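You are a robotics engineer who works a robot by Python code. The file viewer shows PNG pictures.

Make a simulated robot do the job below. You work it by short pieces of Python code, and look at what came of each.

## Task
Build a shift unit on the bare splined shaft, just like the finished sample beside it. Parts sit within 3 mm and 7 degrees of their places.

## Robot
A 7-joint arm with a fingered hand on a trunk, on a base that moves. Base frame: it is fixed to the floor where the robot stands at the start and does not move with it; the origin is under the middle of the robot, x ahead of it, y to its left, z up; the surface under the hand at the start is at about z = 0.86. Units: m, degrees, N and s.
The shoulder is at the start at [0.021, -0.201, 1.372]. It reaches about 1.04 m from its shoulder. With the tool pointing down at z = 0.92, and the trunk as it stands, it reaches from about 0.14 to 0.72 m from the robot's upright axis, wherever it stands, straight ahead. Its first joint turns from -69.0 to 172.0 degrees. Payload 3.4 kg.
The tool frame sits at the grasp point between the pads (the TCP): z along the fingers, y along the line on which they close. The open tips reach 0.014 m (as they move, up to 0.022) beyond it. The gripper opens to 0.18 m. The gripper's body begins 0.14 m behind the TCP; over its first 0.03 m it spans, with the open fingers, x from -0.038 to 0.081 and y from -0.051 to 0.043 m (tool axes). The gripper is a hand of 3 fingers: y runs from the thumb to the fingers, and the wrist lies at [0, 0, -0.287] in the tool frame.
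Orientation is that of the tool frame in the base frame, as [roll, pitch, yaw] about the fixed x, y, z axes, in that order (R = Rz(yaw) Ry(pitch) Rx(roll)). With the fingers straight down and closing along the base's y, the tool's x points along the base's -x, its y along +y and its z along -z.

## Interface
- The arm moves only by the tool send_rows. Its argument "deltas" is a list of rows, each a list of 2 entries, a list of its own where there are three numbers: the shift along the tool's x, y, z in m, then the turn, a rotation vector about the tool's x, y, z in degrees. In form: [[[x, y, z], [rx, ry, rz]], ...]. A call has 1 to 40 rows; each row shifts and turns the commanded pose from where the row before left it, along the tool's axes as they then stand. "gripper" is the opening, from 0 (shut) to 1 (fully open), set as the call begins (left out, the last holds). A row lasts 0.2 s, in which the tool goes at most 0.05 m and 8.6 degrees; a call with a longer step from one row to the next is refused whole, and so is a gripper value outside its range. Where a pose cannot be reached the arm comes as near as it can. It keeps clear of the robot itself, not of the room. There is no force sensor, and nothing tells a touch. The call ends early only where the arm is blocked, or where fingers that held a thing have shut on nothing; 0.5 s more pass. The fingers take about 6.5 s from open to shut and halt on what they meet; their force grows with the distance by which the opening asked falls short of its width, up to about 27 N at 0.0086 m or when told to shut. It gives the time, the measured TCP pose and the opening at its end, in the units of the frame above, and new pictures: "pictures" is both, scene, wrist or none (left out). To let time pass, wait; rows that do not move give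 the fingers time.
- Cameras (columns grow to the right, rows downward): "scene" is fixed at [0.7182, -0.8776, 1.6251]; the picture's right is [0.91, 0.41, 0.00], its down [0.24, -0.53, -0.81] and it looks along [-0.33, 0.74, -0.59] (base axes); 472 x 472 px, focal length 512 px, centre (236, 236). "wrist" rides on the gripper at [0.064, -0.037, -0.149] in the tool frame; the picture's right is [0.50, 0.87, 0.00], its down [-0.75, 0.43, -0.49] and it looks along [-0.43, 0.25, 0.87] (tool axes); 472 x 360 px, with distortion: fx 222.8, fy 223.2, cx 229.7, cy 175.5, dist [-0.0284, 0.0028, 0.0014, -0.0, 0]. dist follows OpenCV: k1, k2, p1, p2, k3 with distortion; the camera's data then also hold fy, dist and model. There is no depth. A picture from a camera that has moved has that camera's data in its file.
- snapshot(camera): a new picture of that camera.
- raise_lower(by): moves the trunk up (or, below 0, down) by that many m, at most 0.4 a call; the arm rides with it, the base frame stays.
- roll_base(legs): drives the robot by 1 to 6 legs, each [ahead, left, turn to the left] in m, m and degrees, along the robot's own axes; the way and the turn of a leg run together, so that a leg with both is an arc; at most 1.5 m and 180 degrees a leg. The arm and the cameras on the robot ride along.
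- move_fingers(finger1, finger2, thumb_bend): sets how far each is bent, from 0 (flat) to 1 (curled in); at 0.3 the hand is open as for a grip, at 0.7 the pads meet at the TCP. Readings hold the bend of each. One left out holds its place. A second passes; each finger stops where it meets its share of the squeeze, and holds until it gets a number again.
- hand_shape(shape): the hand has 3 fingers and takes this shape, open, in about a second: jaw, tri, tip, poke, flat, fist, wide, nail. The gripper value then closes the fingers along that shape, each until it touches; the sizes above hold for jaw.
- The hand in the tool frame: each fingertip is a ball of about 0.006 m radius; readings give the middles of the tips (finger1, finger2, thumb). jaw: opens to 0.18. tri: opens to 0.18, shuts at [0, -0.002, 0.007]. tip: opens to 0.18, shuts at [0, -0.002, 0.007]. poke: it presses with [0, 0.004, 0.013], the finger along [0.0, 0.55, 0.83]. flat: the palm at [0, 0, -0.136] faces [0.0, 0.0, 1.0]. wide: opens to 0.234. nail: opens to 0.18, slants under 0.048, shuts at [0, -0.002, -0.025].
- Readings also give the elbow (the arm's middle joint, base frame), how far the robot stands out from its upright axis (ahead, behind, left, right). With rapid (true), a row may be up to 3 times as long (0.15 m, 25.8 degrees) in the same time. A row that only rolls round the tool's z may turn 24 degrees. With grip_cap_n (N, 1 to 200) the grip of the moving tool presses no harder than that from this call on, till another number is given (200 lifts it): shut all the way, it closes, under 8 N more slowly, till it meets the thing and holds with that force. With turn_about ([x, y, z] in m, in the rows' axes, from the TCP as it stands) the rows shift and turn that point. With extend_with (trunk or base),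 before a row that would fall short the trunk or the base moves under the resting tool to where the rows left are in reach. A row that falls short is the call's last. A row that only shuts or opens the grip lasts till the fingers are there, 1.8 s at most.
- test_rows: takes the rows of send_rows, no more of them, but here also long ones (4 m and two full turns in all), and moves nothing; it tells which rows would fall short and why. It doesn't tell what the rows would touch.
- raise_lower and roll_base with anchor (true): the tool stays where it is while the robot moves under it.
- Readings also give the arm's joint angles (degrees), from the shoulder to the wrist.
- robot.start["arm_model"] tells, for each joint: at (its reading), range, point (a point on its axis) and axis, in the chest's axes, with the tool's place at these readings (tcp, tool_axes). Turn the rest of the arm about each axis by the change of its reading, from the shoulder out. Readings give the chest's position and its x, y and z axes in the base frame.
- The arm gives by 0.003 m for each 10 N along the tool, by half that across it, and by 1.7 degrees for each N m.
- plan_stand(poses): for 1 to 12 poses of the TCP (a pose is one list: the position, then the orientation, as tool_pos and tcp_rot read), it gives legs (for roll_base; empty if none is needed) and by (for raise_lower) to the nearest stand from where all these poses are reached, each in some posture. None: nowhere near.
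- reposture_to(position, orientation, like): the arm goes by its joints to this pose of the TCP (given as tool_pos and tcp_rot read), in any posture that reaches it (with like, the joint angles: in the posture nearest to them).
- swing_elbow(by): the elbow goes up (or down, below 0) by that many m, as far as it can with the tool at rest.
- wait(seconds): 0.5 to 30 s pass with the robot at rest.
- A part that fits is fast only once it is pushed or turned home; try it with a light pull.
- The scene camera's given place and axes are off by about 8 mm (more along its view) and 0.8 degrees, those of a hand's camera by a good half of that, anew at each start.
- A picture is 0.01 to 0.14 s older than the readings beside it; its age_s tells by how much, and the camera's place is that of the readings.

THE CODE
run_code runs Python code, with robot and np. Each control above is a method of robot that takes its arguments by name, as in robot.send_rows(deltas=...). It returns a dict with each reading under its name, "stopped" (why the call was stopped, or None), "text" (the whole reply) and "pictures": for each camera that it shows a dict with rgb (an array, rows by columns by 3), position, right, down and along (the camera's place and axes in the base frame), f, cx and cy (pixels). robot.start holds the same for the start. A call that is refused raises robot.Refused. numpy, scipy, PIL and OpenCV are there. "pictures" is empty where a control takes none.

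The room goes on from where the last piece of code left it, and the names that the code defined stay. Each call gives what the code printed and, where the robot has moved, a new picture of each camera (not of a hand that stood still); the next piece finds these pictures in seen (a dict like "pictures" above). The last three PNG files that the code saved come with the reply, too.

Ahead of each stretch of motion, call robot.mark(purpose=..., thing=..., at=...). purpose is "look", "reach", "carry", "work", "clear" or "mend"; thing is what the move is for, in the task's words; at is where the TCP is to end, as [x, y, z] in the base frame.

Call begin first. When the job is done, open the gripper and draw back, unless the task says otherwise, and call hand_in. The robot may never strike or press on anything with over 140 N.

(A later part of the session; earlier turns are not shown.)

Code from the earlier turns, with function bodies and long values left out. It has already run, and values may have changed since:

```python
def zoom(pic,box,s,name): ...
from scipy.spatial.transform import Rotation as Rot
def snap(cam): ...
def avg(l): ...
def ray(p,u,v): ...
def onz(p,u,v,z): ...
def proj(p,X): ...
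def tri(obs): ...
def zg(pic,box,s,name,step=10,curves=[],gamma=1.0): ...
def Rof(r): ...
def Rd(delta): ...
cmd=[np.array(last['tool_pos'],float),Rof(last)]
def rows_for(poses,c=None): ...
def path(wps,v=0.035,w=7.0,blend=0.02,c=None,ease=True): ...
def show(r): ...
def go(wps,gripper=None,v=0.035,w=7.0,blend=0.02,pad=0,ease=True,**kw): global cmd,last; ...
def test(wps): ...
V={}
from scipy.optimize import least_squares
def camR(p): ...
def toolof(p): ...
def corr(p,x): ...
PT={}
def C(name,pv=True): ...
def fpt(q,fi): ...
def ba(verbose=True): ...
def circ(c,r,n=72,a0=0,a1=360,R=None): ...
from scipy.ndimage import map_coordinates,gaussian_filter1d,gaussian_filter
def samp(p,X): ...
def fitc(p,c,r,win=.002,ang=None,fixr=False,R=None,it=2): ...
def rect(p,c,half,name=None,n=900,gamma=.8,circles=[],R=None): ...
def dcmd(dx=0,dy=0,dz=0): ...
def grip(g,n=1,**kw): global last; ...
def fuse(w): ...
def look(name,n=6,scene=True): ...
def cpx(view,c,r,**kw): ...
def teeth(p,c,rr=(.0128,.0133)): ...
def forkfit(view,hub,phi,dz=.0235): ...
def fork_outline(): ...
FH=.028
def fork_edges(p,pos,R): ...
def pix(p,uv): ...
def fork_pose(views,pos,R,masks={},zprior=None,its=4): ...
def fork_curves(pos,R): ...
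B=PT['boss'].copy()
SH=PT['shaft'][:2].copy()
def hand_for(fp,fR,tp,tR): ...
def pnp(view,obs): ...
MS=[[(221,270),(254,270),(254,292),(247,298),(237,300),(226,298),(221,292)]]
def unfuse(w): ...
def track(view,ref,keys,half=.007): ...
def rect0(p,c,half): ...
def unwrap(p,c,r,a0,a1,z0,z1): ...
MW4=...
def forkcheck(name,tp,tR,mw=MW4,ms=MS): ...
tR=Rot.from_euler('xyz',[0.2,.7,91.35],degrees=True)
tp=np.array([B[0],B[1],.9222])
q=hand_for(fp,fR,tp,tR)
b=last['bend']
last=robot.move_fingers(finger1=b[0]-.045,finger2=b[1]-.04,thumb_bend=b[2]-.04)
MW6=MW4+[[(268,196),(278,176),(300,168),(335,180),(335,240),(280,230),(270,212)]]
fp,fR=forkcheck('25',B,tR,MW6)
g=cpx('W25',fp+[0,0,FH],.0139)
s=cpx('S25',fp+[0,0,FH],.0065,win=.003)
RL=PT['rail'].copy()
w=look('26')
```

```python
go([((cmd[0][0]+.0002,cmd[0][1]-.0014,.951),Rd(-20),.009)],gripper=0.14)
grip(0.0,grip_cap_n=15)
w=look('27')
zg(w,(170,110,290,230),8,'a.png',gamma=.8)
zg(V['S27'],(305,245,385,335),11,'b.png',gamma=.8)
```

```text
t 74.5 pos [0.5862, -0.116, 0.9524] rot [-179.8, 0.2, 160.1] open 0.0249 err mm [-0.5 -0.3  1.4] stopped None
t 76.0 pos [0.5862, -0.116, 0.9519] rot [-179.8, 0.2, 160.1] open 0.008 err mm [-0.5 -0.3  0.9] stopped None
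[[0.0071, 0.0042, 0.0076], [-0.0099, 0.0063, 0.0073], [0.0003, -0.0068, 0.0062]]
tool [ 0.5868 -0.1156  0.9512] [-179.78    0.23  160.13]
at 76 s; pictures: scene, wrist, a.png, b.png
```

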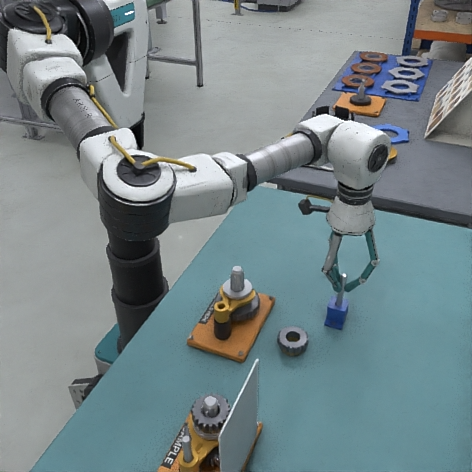

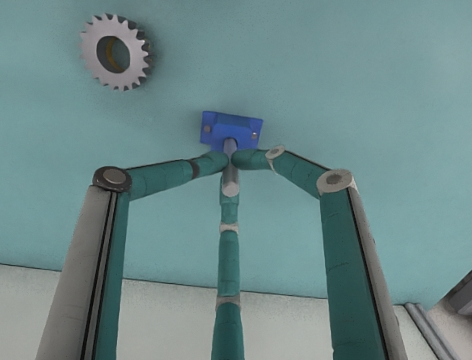

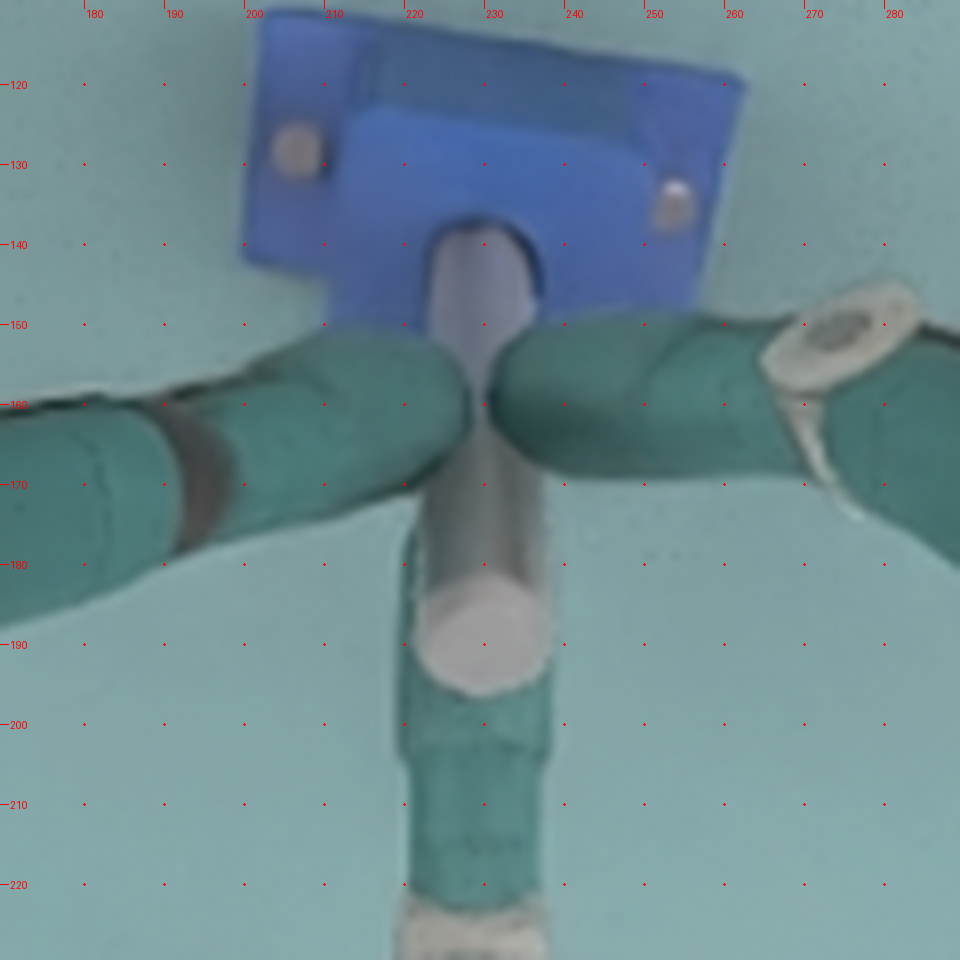

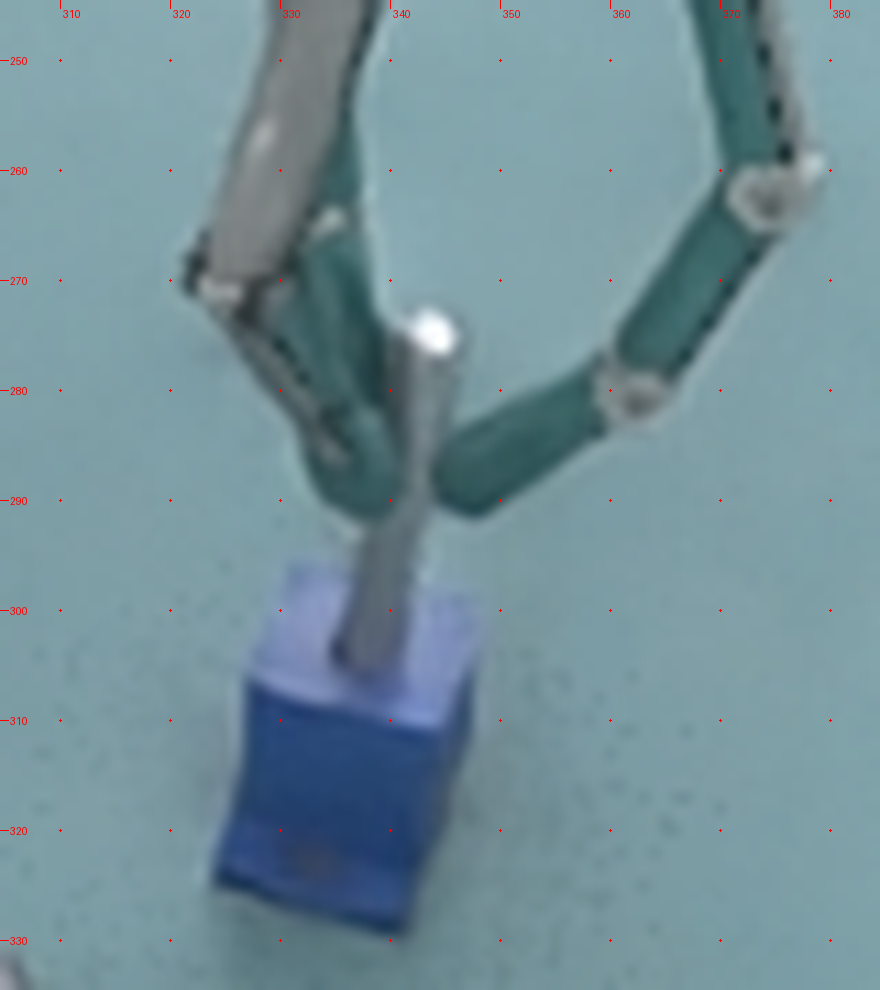

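```python
robot.mark(purpose='carry',thing='shift rail',at=[B[0],B[1],0.977])
go([(dcmd(dz=.05,dx=-.0005),Rd(-20),.009),(dcmd(dz=.10),Rd(-20),.02),((.47,-.245,1.072),Rd(-20),.028),((B[0]-.002,B[1]-.0012,1.07),Rd(-20),.02),((B[0]-.002,B[1]-.0012,1.053),Rd(-20),.008)],blend=.012)
w=look('28');print(last['fingertips'])
zg(w,(170,90,290,210),8,'a.png',gamma=.8)
zg(V['S28'],(180,230,265,325),11,'b.png',gamma=.8)
zg(w,(0,0,472,360),3,'c.png',gamma=.8,step=20)
```

```text
t 81.0 pos [0.3965, -0.2649, 1.0551] rot [-180.0, -0.3, 160.1] open 0.008 err mm [-2.1  1.3  2.1] stopped None
tool [ 0.3975 -0.2653  1.0538] [-179.96   -0.27  160.09]
[[0.0071, 0.0042, 0.0076], [-0.0099, 0.0063, 0.0073], [0.0003, -0.0068, 0.0062]]
at 81 s; pictures: scene, wrist, a.png, b.png, c.png
```

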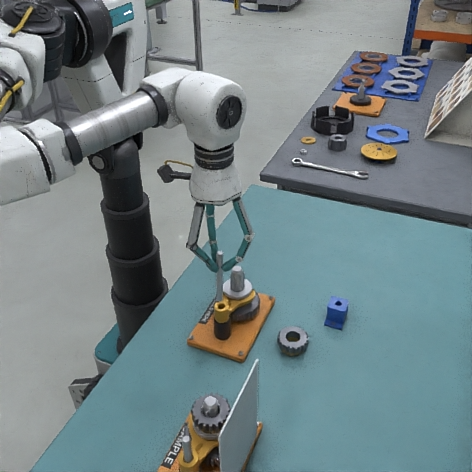

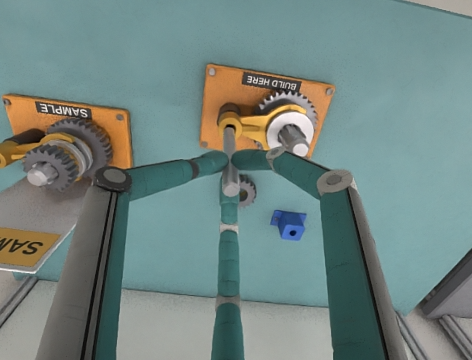

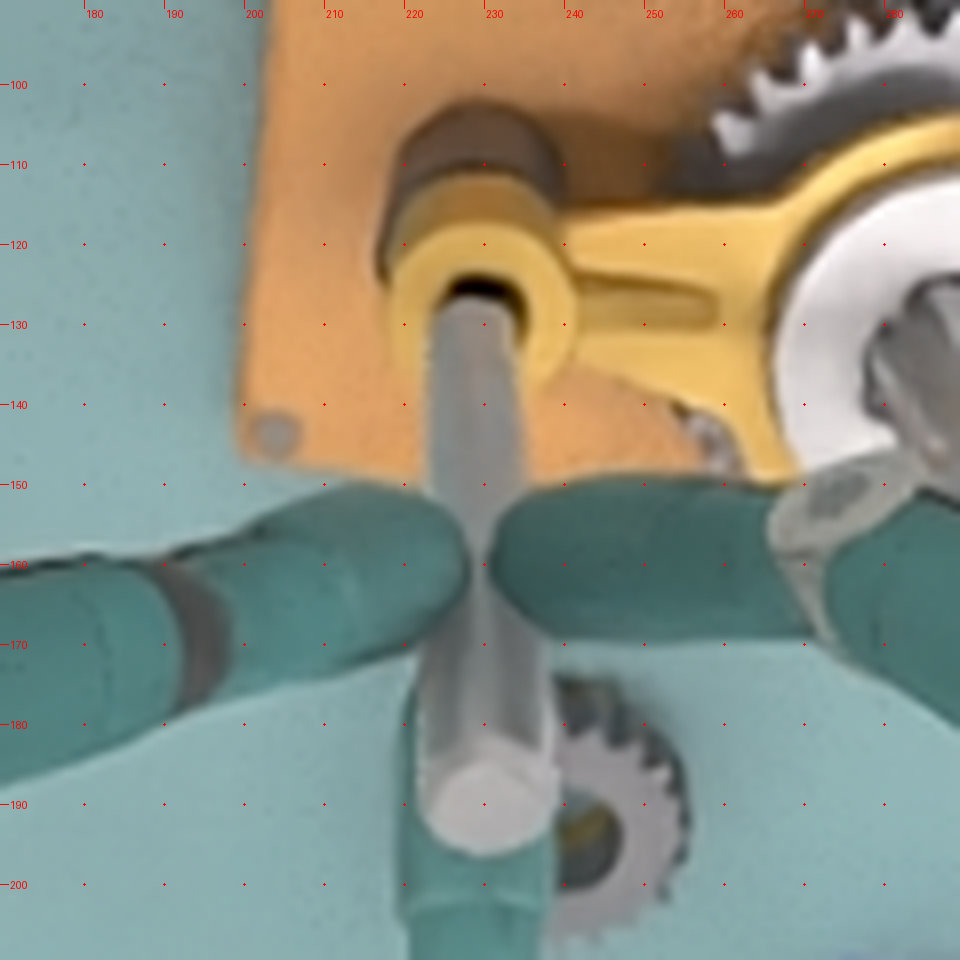

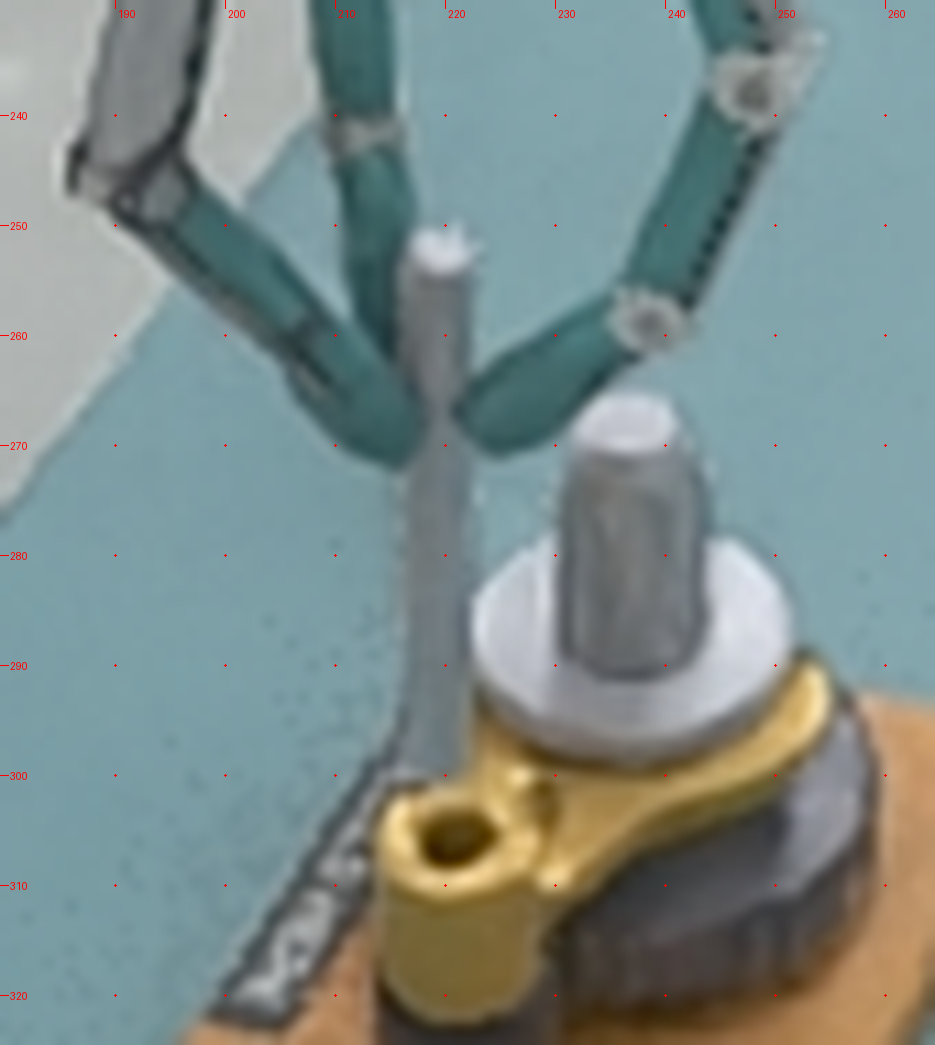

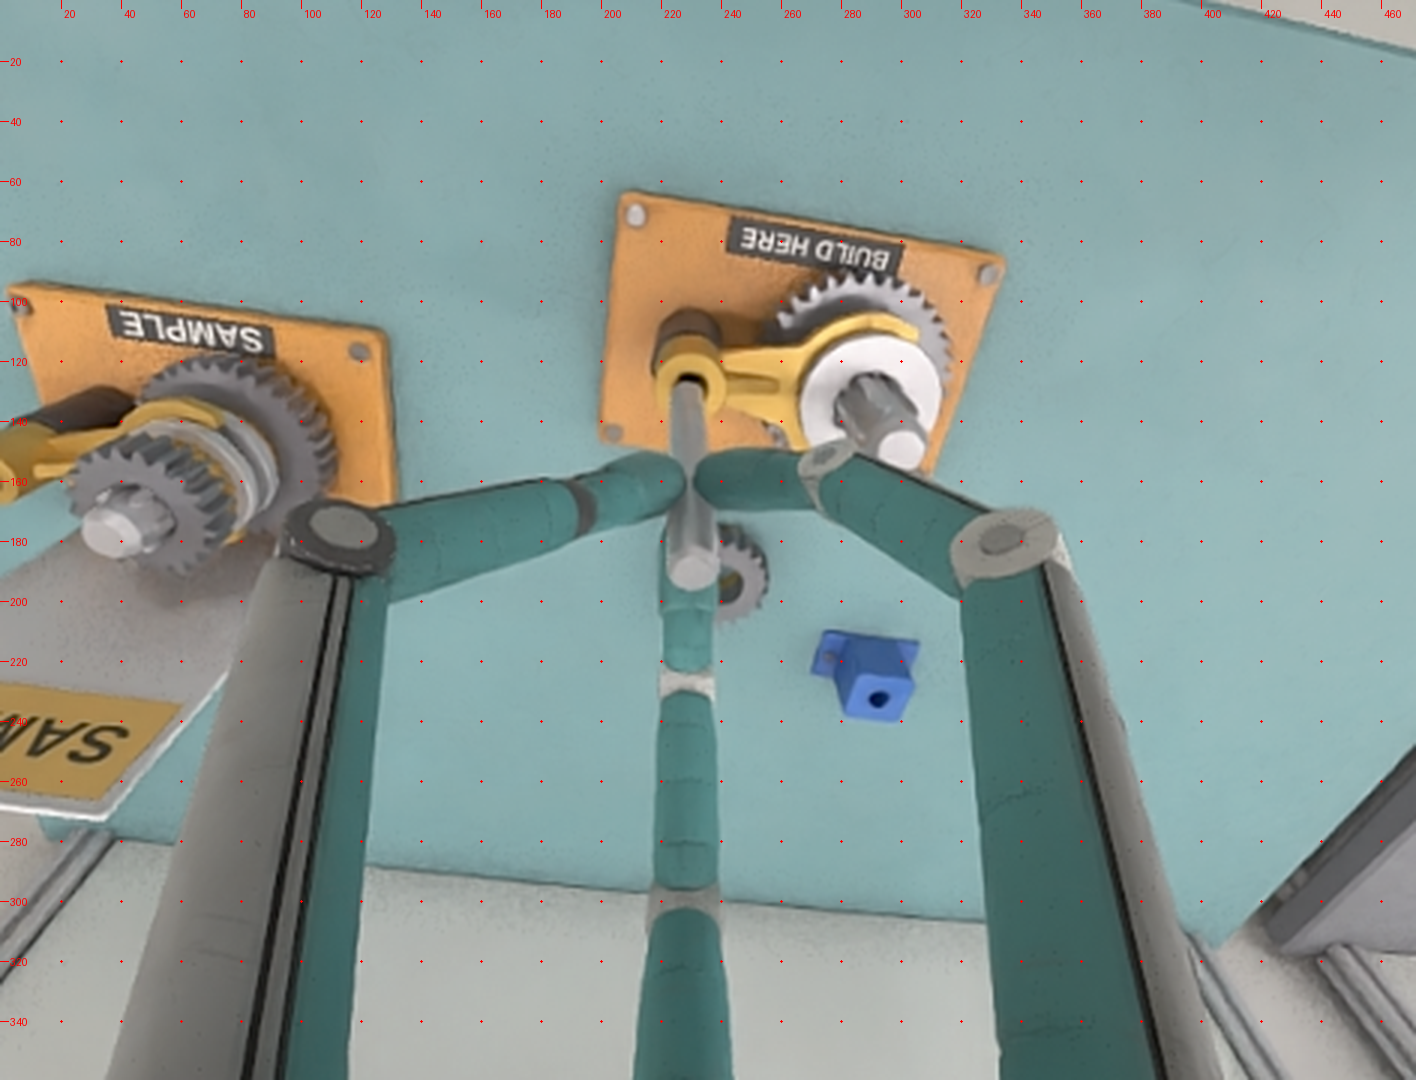

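```python
o=track('W28','W11',['s1','s2','s4','l1','l4']);o.update(track('W28','W18',['p4']));o['shaft']=cpx('W28',PT['shaft'],.008,win=.0012);pnp('W28',o)
print('hub',fitc(C('W28'),[B[0],B[1],.950],.0139,ang=np.r_[60:310:5]))
g=cpx('W28',onz(C('W28'),230.5,190.3,1.075),.0045,win=.0008)
top,e=tri([(C('W28'),*g),(C('S28'),219.5,252.2)]);print(top,e)
def rod_edges(p,a,b,t,r=.0059):
    X=a+(b-a)*t[:,None];n=np.cross(b-a,X-p['position']);n/=np.linalg.norm(n,axis=1)[:,None];return X,n
def rodfit(views,a,b):
    for it in range(3):
        D=[]
        for v,t in views.items():
            p=C(v);X,n=rod_edges(p,a,b,t);s=np.linspace(.0035,.0085,41);m=[]
            for sg in (1,-1):
                I=samp(p,(X[:,None]+sg*n[:,None]*s[None,:,None]).reshape(-1,3)).reshape(len(t),41,3)
                m.append(s[np.linalg.norm(gaussian_filter1d(I,2,axis=1,order=1,mode='nearest'),axis=2).argmax(1)])
            D.append((t,X+n*((m[0]-m[1])/2)[:,None],n,np.median(m[0]+m[1])))
        def f(x):
            aa=a+[x[0],x[1],0];bb=b+[x[2],x[3],0]
            return np.concatenate([((aa+(bb-aa)*t[:,None]-M)*n).sum(1)/.0003 for t,M,n,_ in D])
        s=least_squares(f,np.zeros(4),loss='soft_l1',x_scale=.001);a=a+[*s.x[:2],0];b=b+[*s.x[2:],0]
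    print('rod',a.round(4),b.round(4),[round(d[3],4) for d in D],np.median(abs(s.fun)).round(2));return a,b
a,b=rodfit({'W28':np.r_[.03:.14:.01,.5:.88:.02],'S28':np.r_[.05:.22:.02,.45:.92:.02]},top,np.array([.398,-.2655,top[2]-.11]))
def rodc(p,a,b):
    X,n=rod_edges(p,a,b,np.array([0,1.]));return [X+.0058*n,X-.0058*n,circ(a,.0045),circ(b+[0,0,.002],.0058),circ(b,.0045)]
zg(C('W28'),(200,110,260,200),11,'a.png',gamma=.8,curves=rodc(C('W28'),a,b))
zg(C('S28'),(195,240,250,320),13,'b.png',gamma=.8,curves=rodc(C('S28'),a,b))
```

```text
W28 [ 0.3983 -0.1896  0.9833] 0.008 0.00019
pnp [-0.05  0.15  0.09] [-0.04 -0.02  0.  ] [ 0.   0.1 -0.  -0.2  0.1  0.1  0.1  0.1 -0.3  0.1 -0.1 -0.1]
hub (array([ 0.40002668, -0.2643152 ,  0.95      ]), np.float64(0.013499037741235818), np.float64(0.00011367086369516548))
W28 [ 0.4017 -0.263   1.075 ] 0.0046 0.00022
[ 0.40086652 -0.26317001  1.07638093] [array([0., 0.]), array([-0.,  0.])]
rod [ 0.4002 -0.2636  1.0764] [ 0.3988 -0.2657  0.9664] [np.float64(0.0116), np.float64(0.012)] 0.59
at 81 s; pictures: a.png, b.png
```

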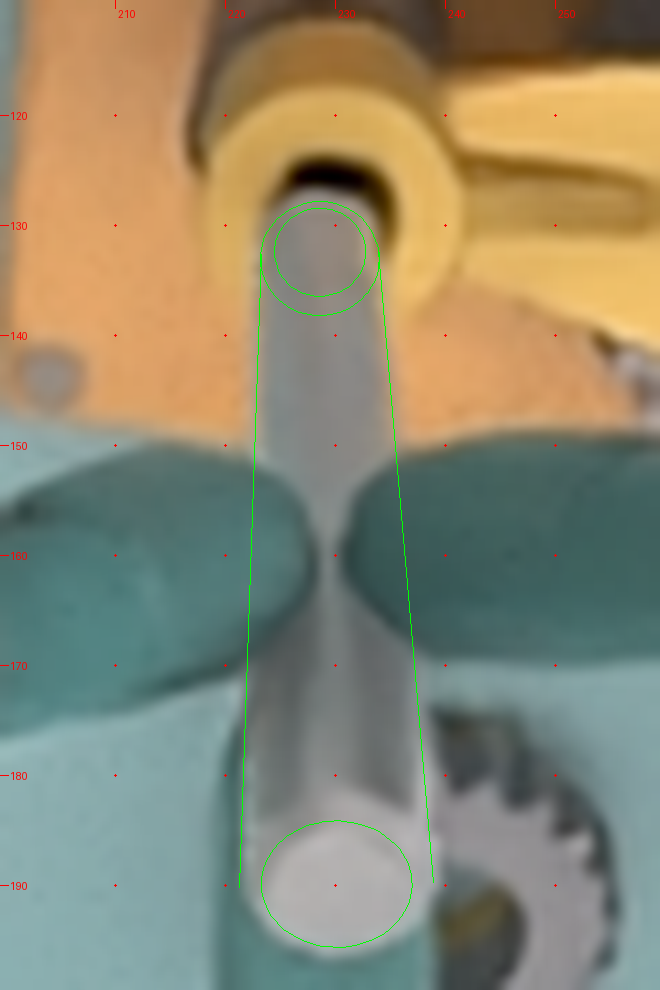

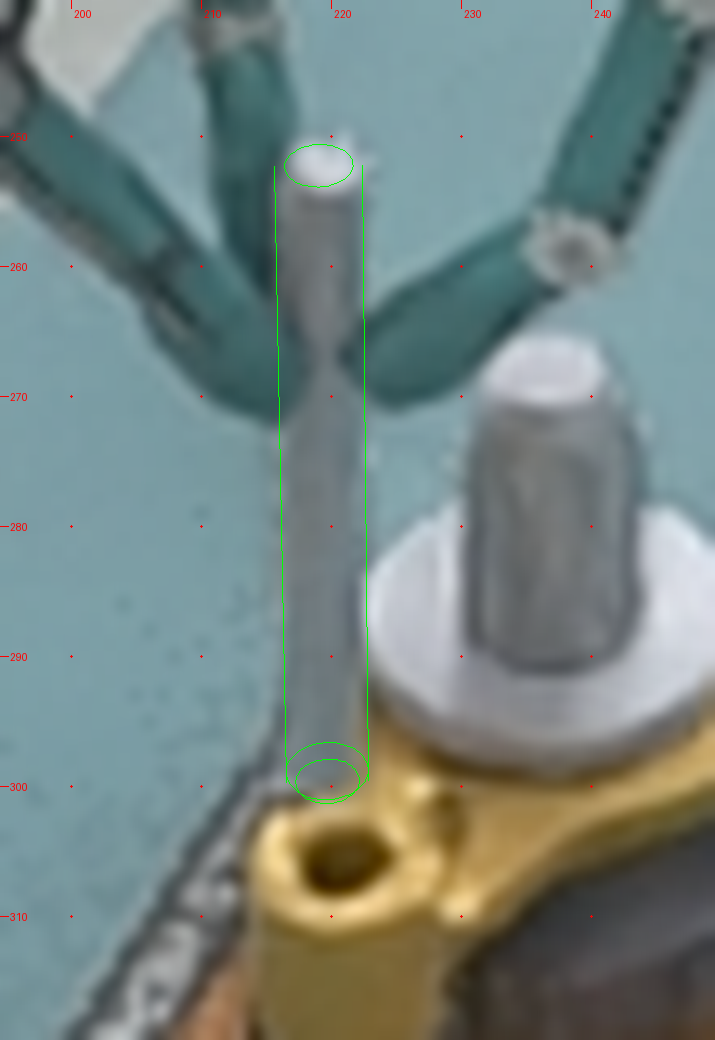

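```python
def rodR(a,b):
    d=(a-b)/np.linalg.norm(a-b);return Rot.from_rotvec(np.cross([0,0,1],d))
a=np.array([.4005,-.2634,1.0758]);b=np.array([.3981,-.2658,.9658])
tb=np.array([.4003,-.2645,.959]);tRr=Rot.from_euler('x',-.3,degrees=True)
q1=hand_for(b,rodR(a,b),tb,tRr);q2=hand_for(b,rodR(a,b),[.4004,-.2647,.932],tRr);print(q1[0]-cmd[0])
go([(*q1,.0025),(*q2,.004)],blend=.001,w=.7)
w=look('29');print(last['fingertips'])
g=cpx('W29',onz(C('W29'),230.5,190.3,1.042),.0045,win=.0008);print(g)
zg(w,(170,100,290,210),8,'a.png',gamma=.8)
zg(V['S29'],(180,245,265,340),11,'b.png',gamma=.8)
```

```text
[ 0.00029862 -0.00014497 -0.00682739]
t 84.1 pos [0.3979, -0.2658, 1.0211] rot [178.9, 0.8, 160.1] open 0.0078 err mm [-1.1  0.7  1.9] stopped None
tool [ 0.3985 -0.2657  1.0201] [178.91   0.83 160.1 ]
[[0.0071, 0.0042, 0.0076], [-0.0099, 0.0063, 0.0073], [-0.0002, -0.0081, 0.0055]]
W29 [ 0.4009 -0.2637  1.042 ] 0.0048 0.0002
(np.float64(230.76144949560285), np.float64(190.26628922022286))
at 84 s; pictures: scene, wrist, a.png, b.png
```

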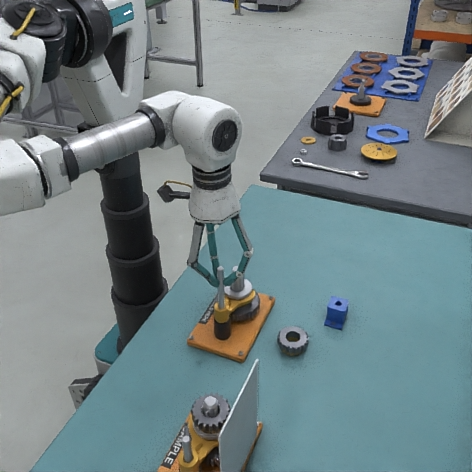

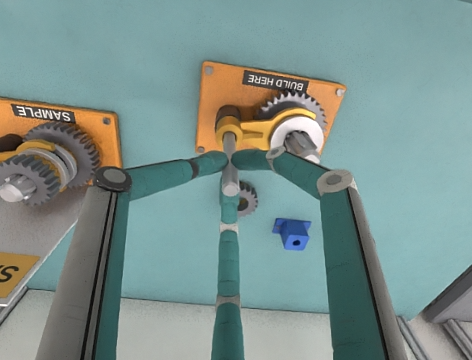

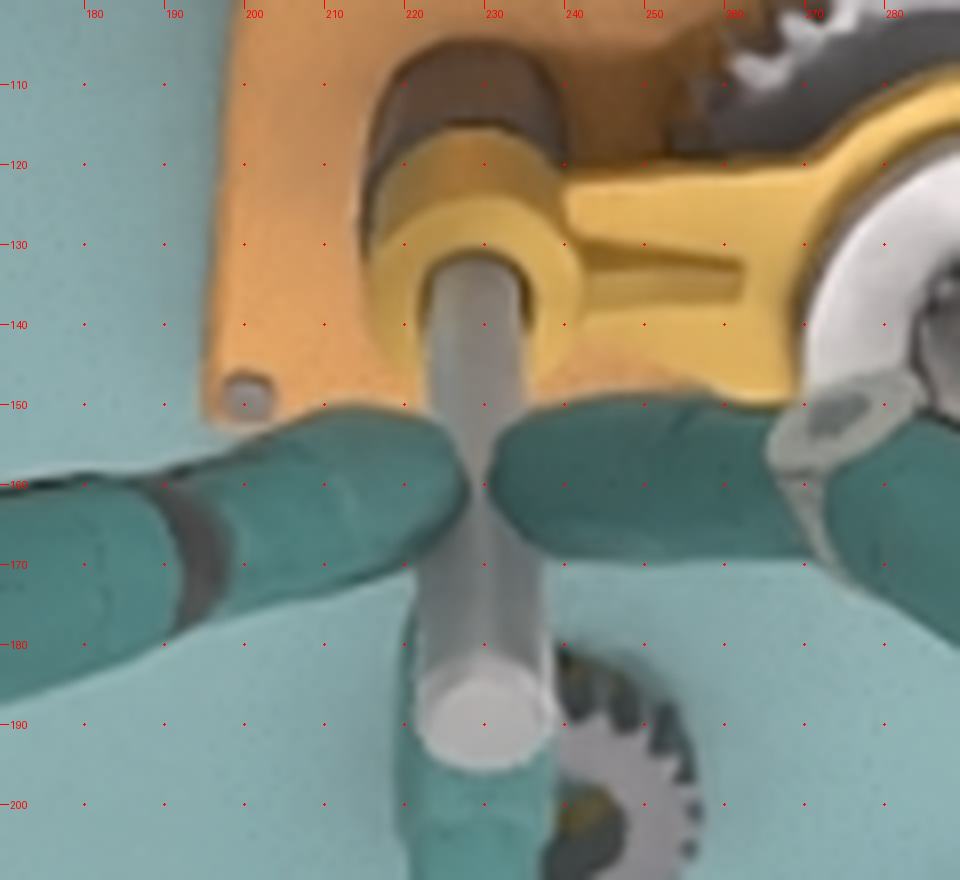

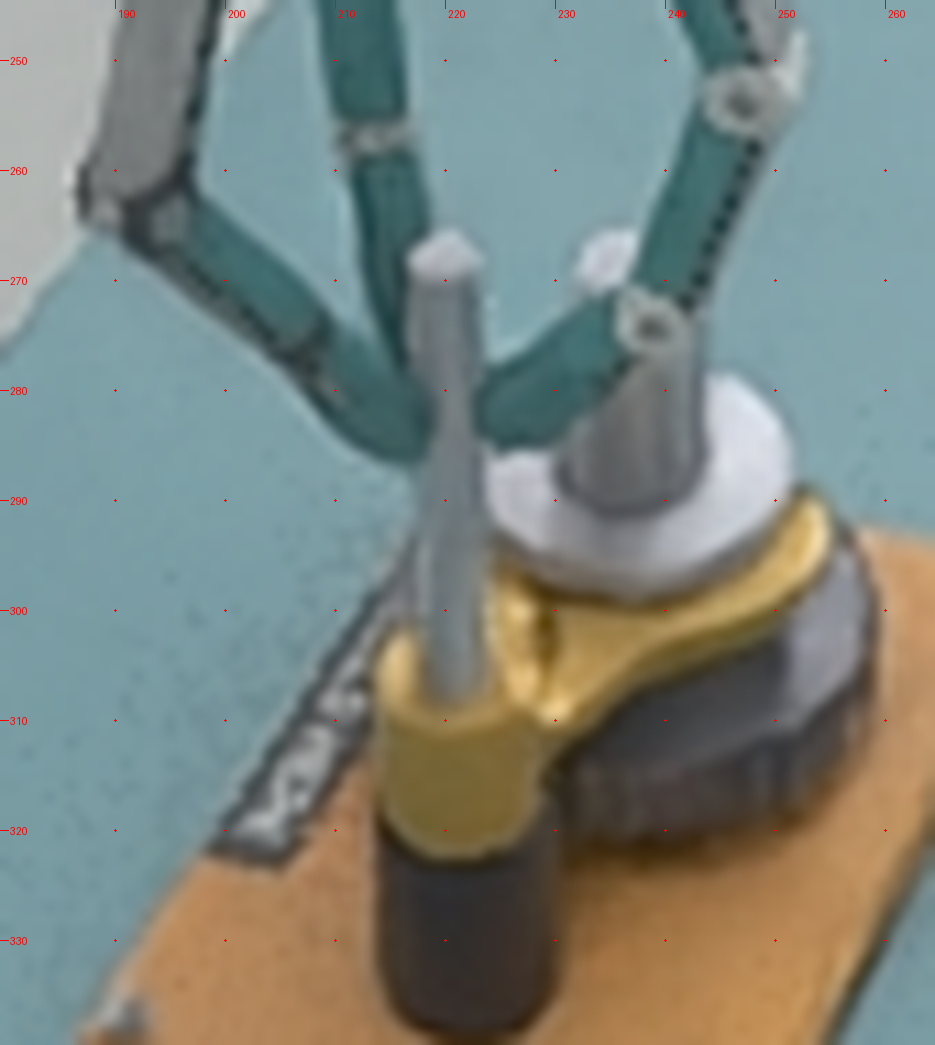

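```python
robot.mark(purpose='work',thing='shift rail',at=dcmd(dz=-.046).tolist())
go([(dcmd(dz=-.019,dx=.0002,dy=-.0004),cmd[1],.004)])
w=look('30',scene=False);g=cpx('W30',onz(C('W30'),230.5,190.3,1.023),.0045,win=.0008);print(g,last['fingertips'])
if abs(g[1]-190.3)<1.0 and last['tool_pos'][2]-cmd[0][2]<.0035:
    go([(dcmd(dz=-.020,dy=-.0003),cmd[1],.006),(dcmd(dz=-.0275,dy=-.0003),cmd[1],.003)])
    w=look('31');g=cpx('W31',onz(C('W31'),230.5,190.5,.998),.0045,win=.001);print(g,last['fingertips'])
    zg(C('S31'),(180,255,265,345),11,'b.png',gamma=.8,curves=[circ([B[0],B[1],.998],.0045)])
zg(w,(170,100,290,210),8,'a.png',gamma=.8)
```

```text
t 86.2 pos [0.3983, -0.2663, 1.0001] rot [178.9, 0.8, 160.1] open 0.0071 err mm [-0.9  0.6 -0.1] stopped None
tool [ 0.3992 -0.2662  1.0003] [178.87   0.81 160.06]
W30 [ 0.4009 -0.2647  1.023 ] 0.0049 0.00028
(np.float64(230.16696964783287), np.float64(189.88264352025388)) [[0.0071, 0.0042, 0.0076], [-0.0099, 0.0063, 0.0073], [-0.0001, -0.0077, 0.0073]]
t 88.5 pos [0.3979, -0.266, 0.9738] rot [178.9, 0.8, 160.1] open 0.0076 err mm [-1.3  1.2  1.1] stopped None
tool [ 0.3984 -0.2661  0.9738] [178.88   0.85 160.1 ]
W31 [ 0.3994 -0.2648  0.998 ] 0.0046 0.00023
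(np.float64(230.0813320563101), np.float64(190.314865561435)) [[0.0071, 0.0042, 0.0076], [-0.0098, 0.0063, 0.0055], [-0.0001, -0.0078, 0.0052]]
at 88 s; pictures: scene, wrist, b.png, a.png
```

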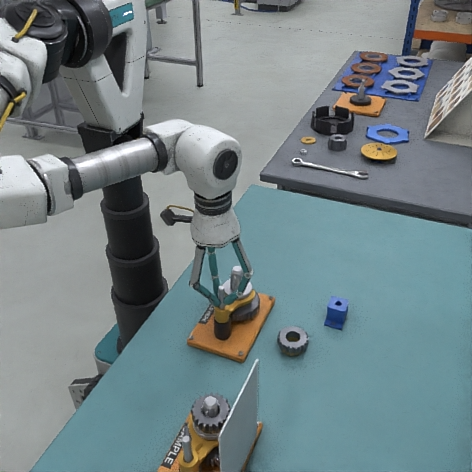

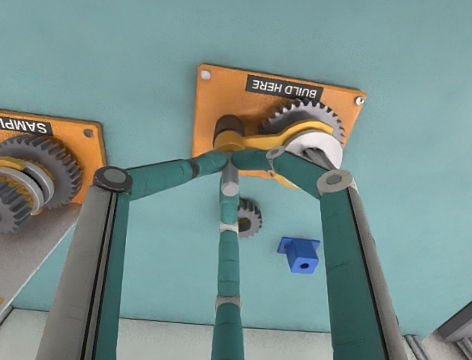

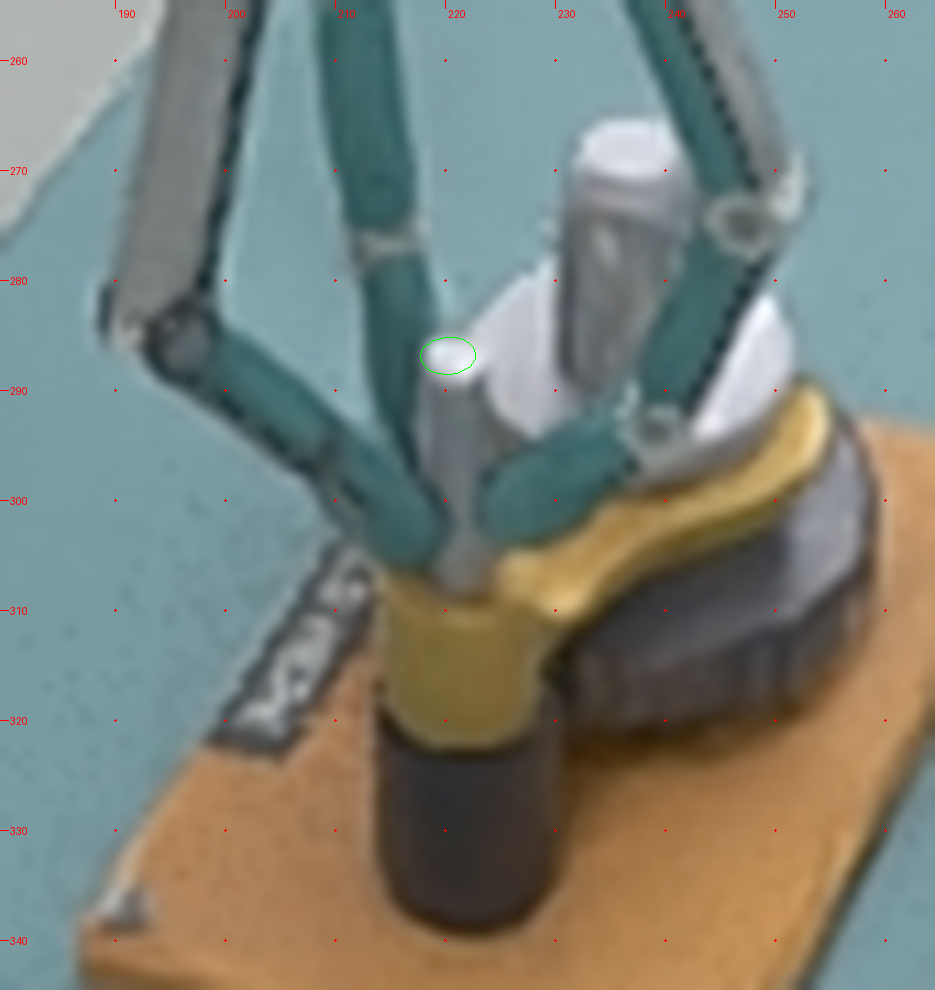

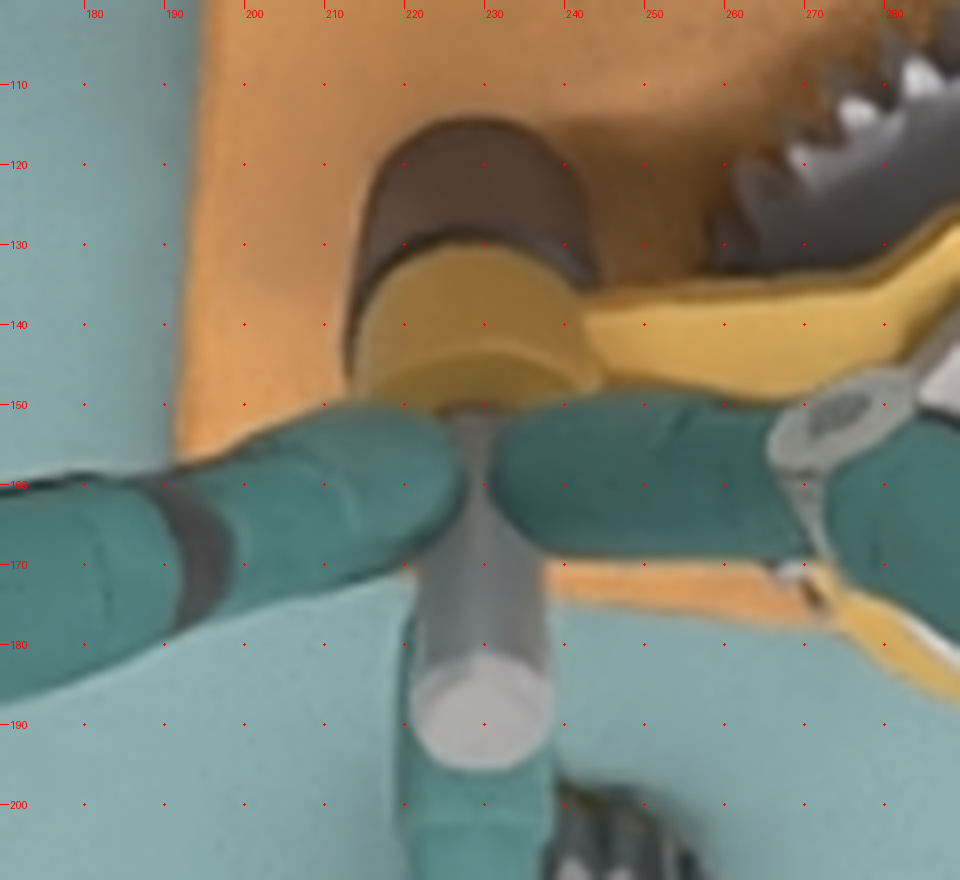

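```python
robot.mark(purpose='clear',thing='shift rail',at=dcmd(dz=.06).tolist())
grip(0.14)
G=PT['sg'].copy()
robot.mark(purpose='reach',thing='small gear',at=[G[0],G[1],0.886])
go([(dcmd(dz=.07),Rd(-20),.02),((G[0],G[1]-.001,1.035),Rd(-40),.03),((G[0],G[1]-.001,.915),Rd(-40),.025)],gripper=0.39,blend=.03)
w=look('32');print(last['fingertips'])
print(fitc(C('W32'),G,.014))
zg(w,(0,0,472,360),3,'a.png',gamma=.8,step=20)
zg(C('S32'),(190,255,275,345),11,'c.png',gamma=.8,curves=[circ([B[0],B[1],.997],.0045)])
```

```text
t 89.6 pos [0.3988, -0.2661, 0.9731] rot [178.9, 0.8, 160.1] open 0.0254 err mm [-0.4  1.1  0.4] stopped None
[[0.0158, 0.009, 0.0067], [-0.0165, 0.0096, 0.0066], [0.0, -0.0173, 0.0063]]
t 93.1 pos [0.5284, -0.2256, 0.9159] rot [-180.0, -0.1, 140.0] open 0.0701 err mm [-1.6  0.4  0.9] stopped None
tool [ 0.5293 -0.2253  0.915 ] [ 1.7998e+02 -1.5000e-01  1.3992e+02]
[[0.0359, 0.0209, 0.0084], [-0.0356, 0.0209, 0.0066], [0.0001, -0.0409, 0.0074]]
(array([ 0.52937629, -0.22473294,  0.8865114 ]), np.float64(0.014176929023133602), np.float64(9.590944793903648e-05))
at 93 s; pictures: scene, wrist, a.png, c.png
```

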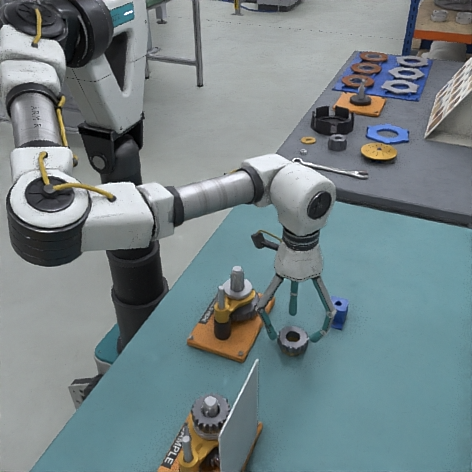

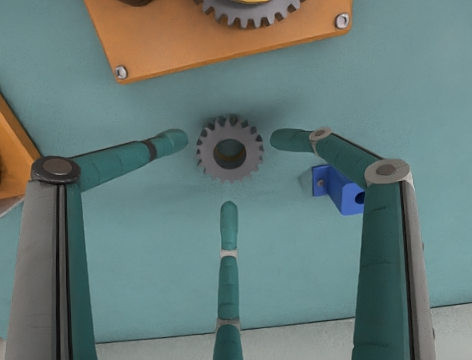

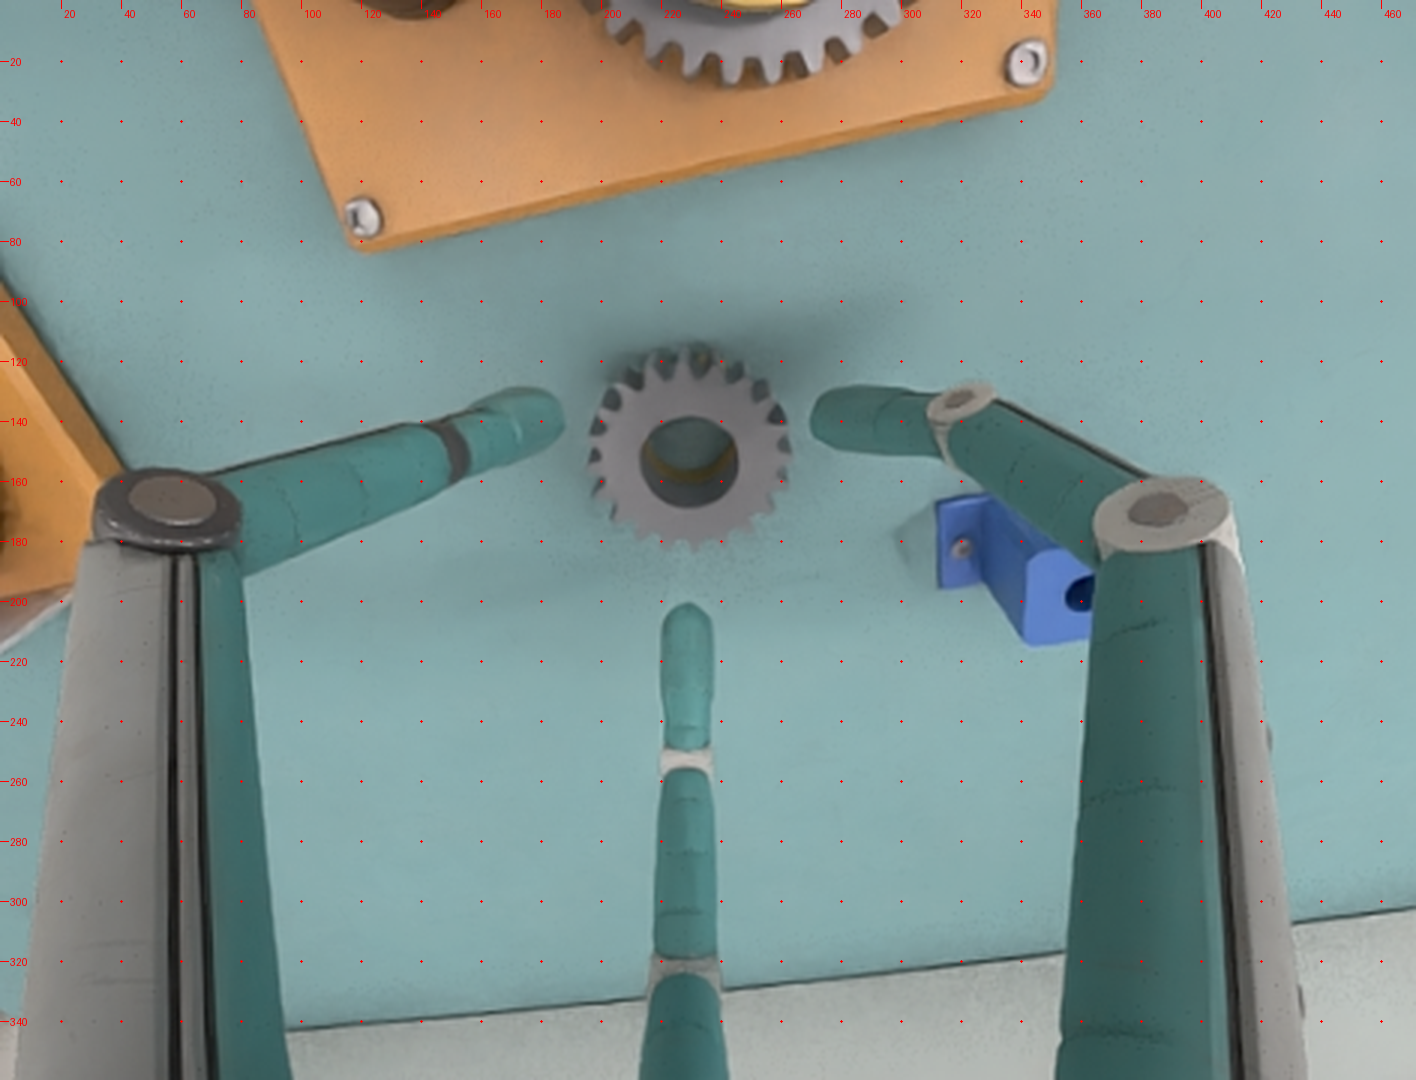

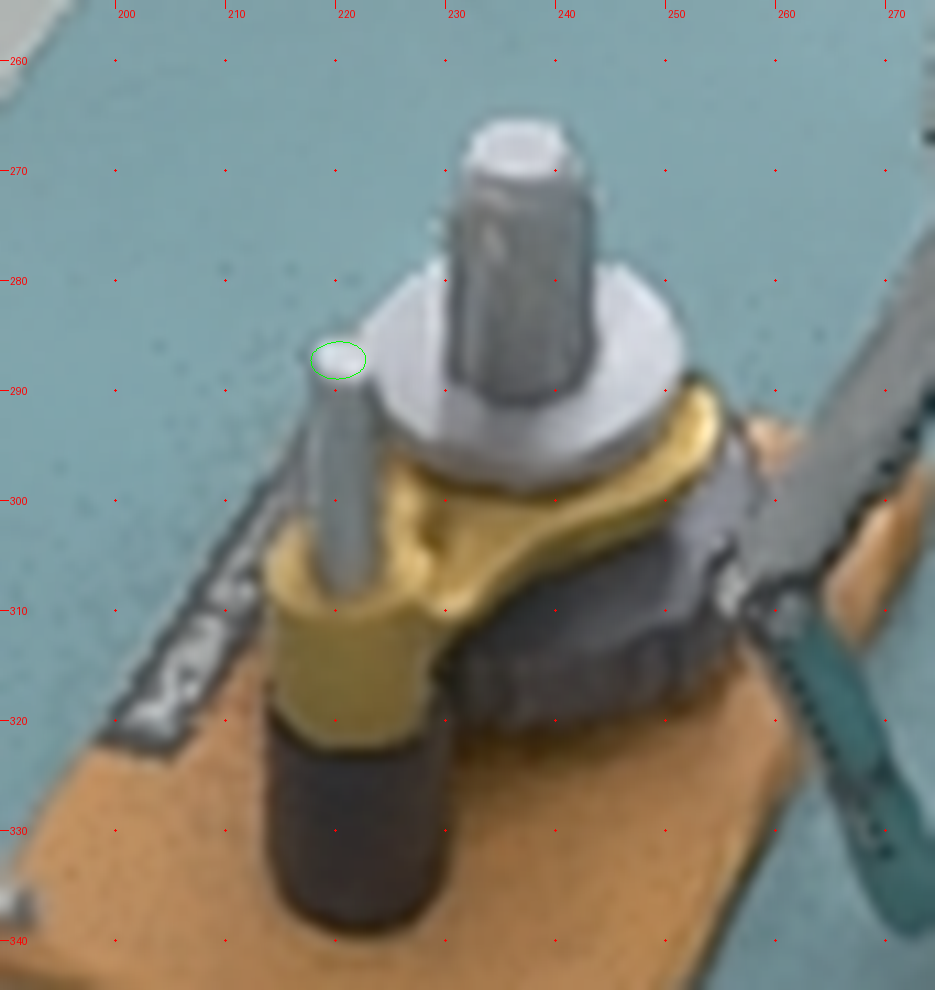

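```python
go([((cmd[0][0]-.0004,cmd[0][1],.8855),Rd(-40),.009)])
grip(0.0,grip_cap_n=22)
w=look('33');c,r,e=fitc(C('W33'),G,.014);off=c-toolof(w)[0];print(c,r,off,proj(C('W33'),c))
assert .04<last['opening']<.062 and np.linalg.norm(off[:2])<.004
tx,ty=SH-off[:2]+[.0007,-.0004]
robot.mark(purpose='carry',thing='small gear',at=[tx,ty,0.962])
go([(dcmd(dz=.03),Rd(-40),.018),(dcmd(dz=.158),Rd(-40),.03),((tx,ty,1.045),Rd(-40),.028),((tx,ty,1.017),Rd(-40),.012)],blend=.04)
w=look('34')
o=track('W34','W11',['s1','s2','s4','l1','l4']);print(o.keys());pnp('W34',o)
g=cpx('W34',toolof(w)[0]+off,.0141);s=cpx('S34',toolof(w)[0]+off,.0141,win=.003)
X,e=tri([(C('W34'),*g),(C('S34'),*s)]);print(g,X,e,SH)
zg(w,(0,0,472,360),3,'a.png',gamma=.8,step=20)
zg(C('S34'),(190,225,275,315),11,'c.png',gamma=.8)
```

```text
t 95.1 pos [0.5304, -0.2262, 0.8864] rot [179.9, 0.0, 139.8] open 0.0701 err mm [ 0.8 -0.2  0.9] stopped None
t 96.4 pos [0.5301, -0.2265, 0.886] rot [179.9, 0.0, 139.8] open 0.0522 err mm [ 0.5 -0.5  0.5] stopped None
[[0.0276, 0.0158, 0.0068], [-0.0278, 0.0162, 0.0067], [-0.0002, -0.0307, 0.0051]]
tool [ 0.5301 -0.2259  0.8859] [179.89  -0.   139.9 ]
[ 0.53068353 -0.22554936  0.8865114 ] 0.014266318072124286 [0.0005957  0.00038083 0.00065493] [[229.03645625 171.14367005]]
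t 100.0 pos [0.3977, -0.1882, 1.0172] rot [-179.7, -0.2, 139.9] open 0.0526 err mm [-1.   2.3  0.2] stopped None
tool [ 0.3984 -0.1889  1.0172] [-179.76   -0.18  139.95]
dict_keys(['l1', 'l4'])
pnp [-0.02  0.03  0.01] [-0. -0. -0.] [-0.1 -0.   0.1  0. ]
W34 [ 0.3997 -0.1881  1.0179] 0.0142 0.00018
S34 [ 0.3989 -0.1872  1.0179] 0.0134 0.00034
(np.float64(229.72247818501177), np.float64(171.77573184088826)) [ 0.39929566 -0.18802515  1.01858116] [array([0., 0.]), array([-0.,  0.])] [ 0.39857809 -0.18976828]
at 100 s; pictures: scene, wrist, a.png, c.png
```

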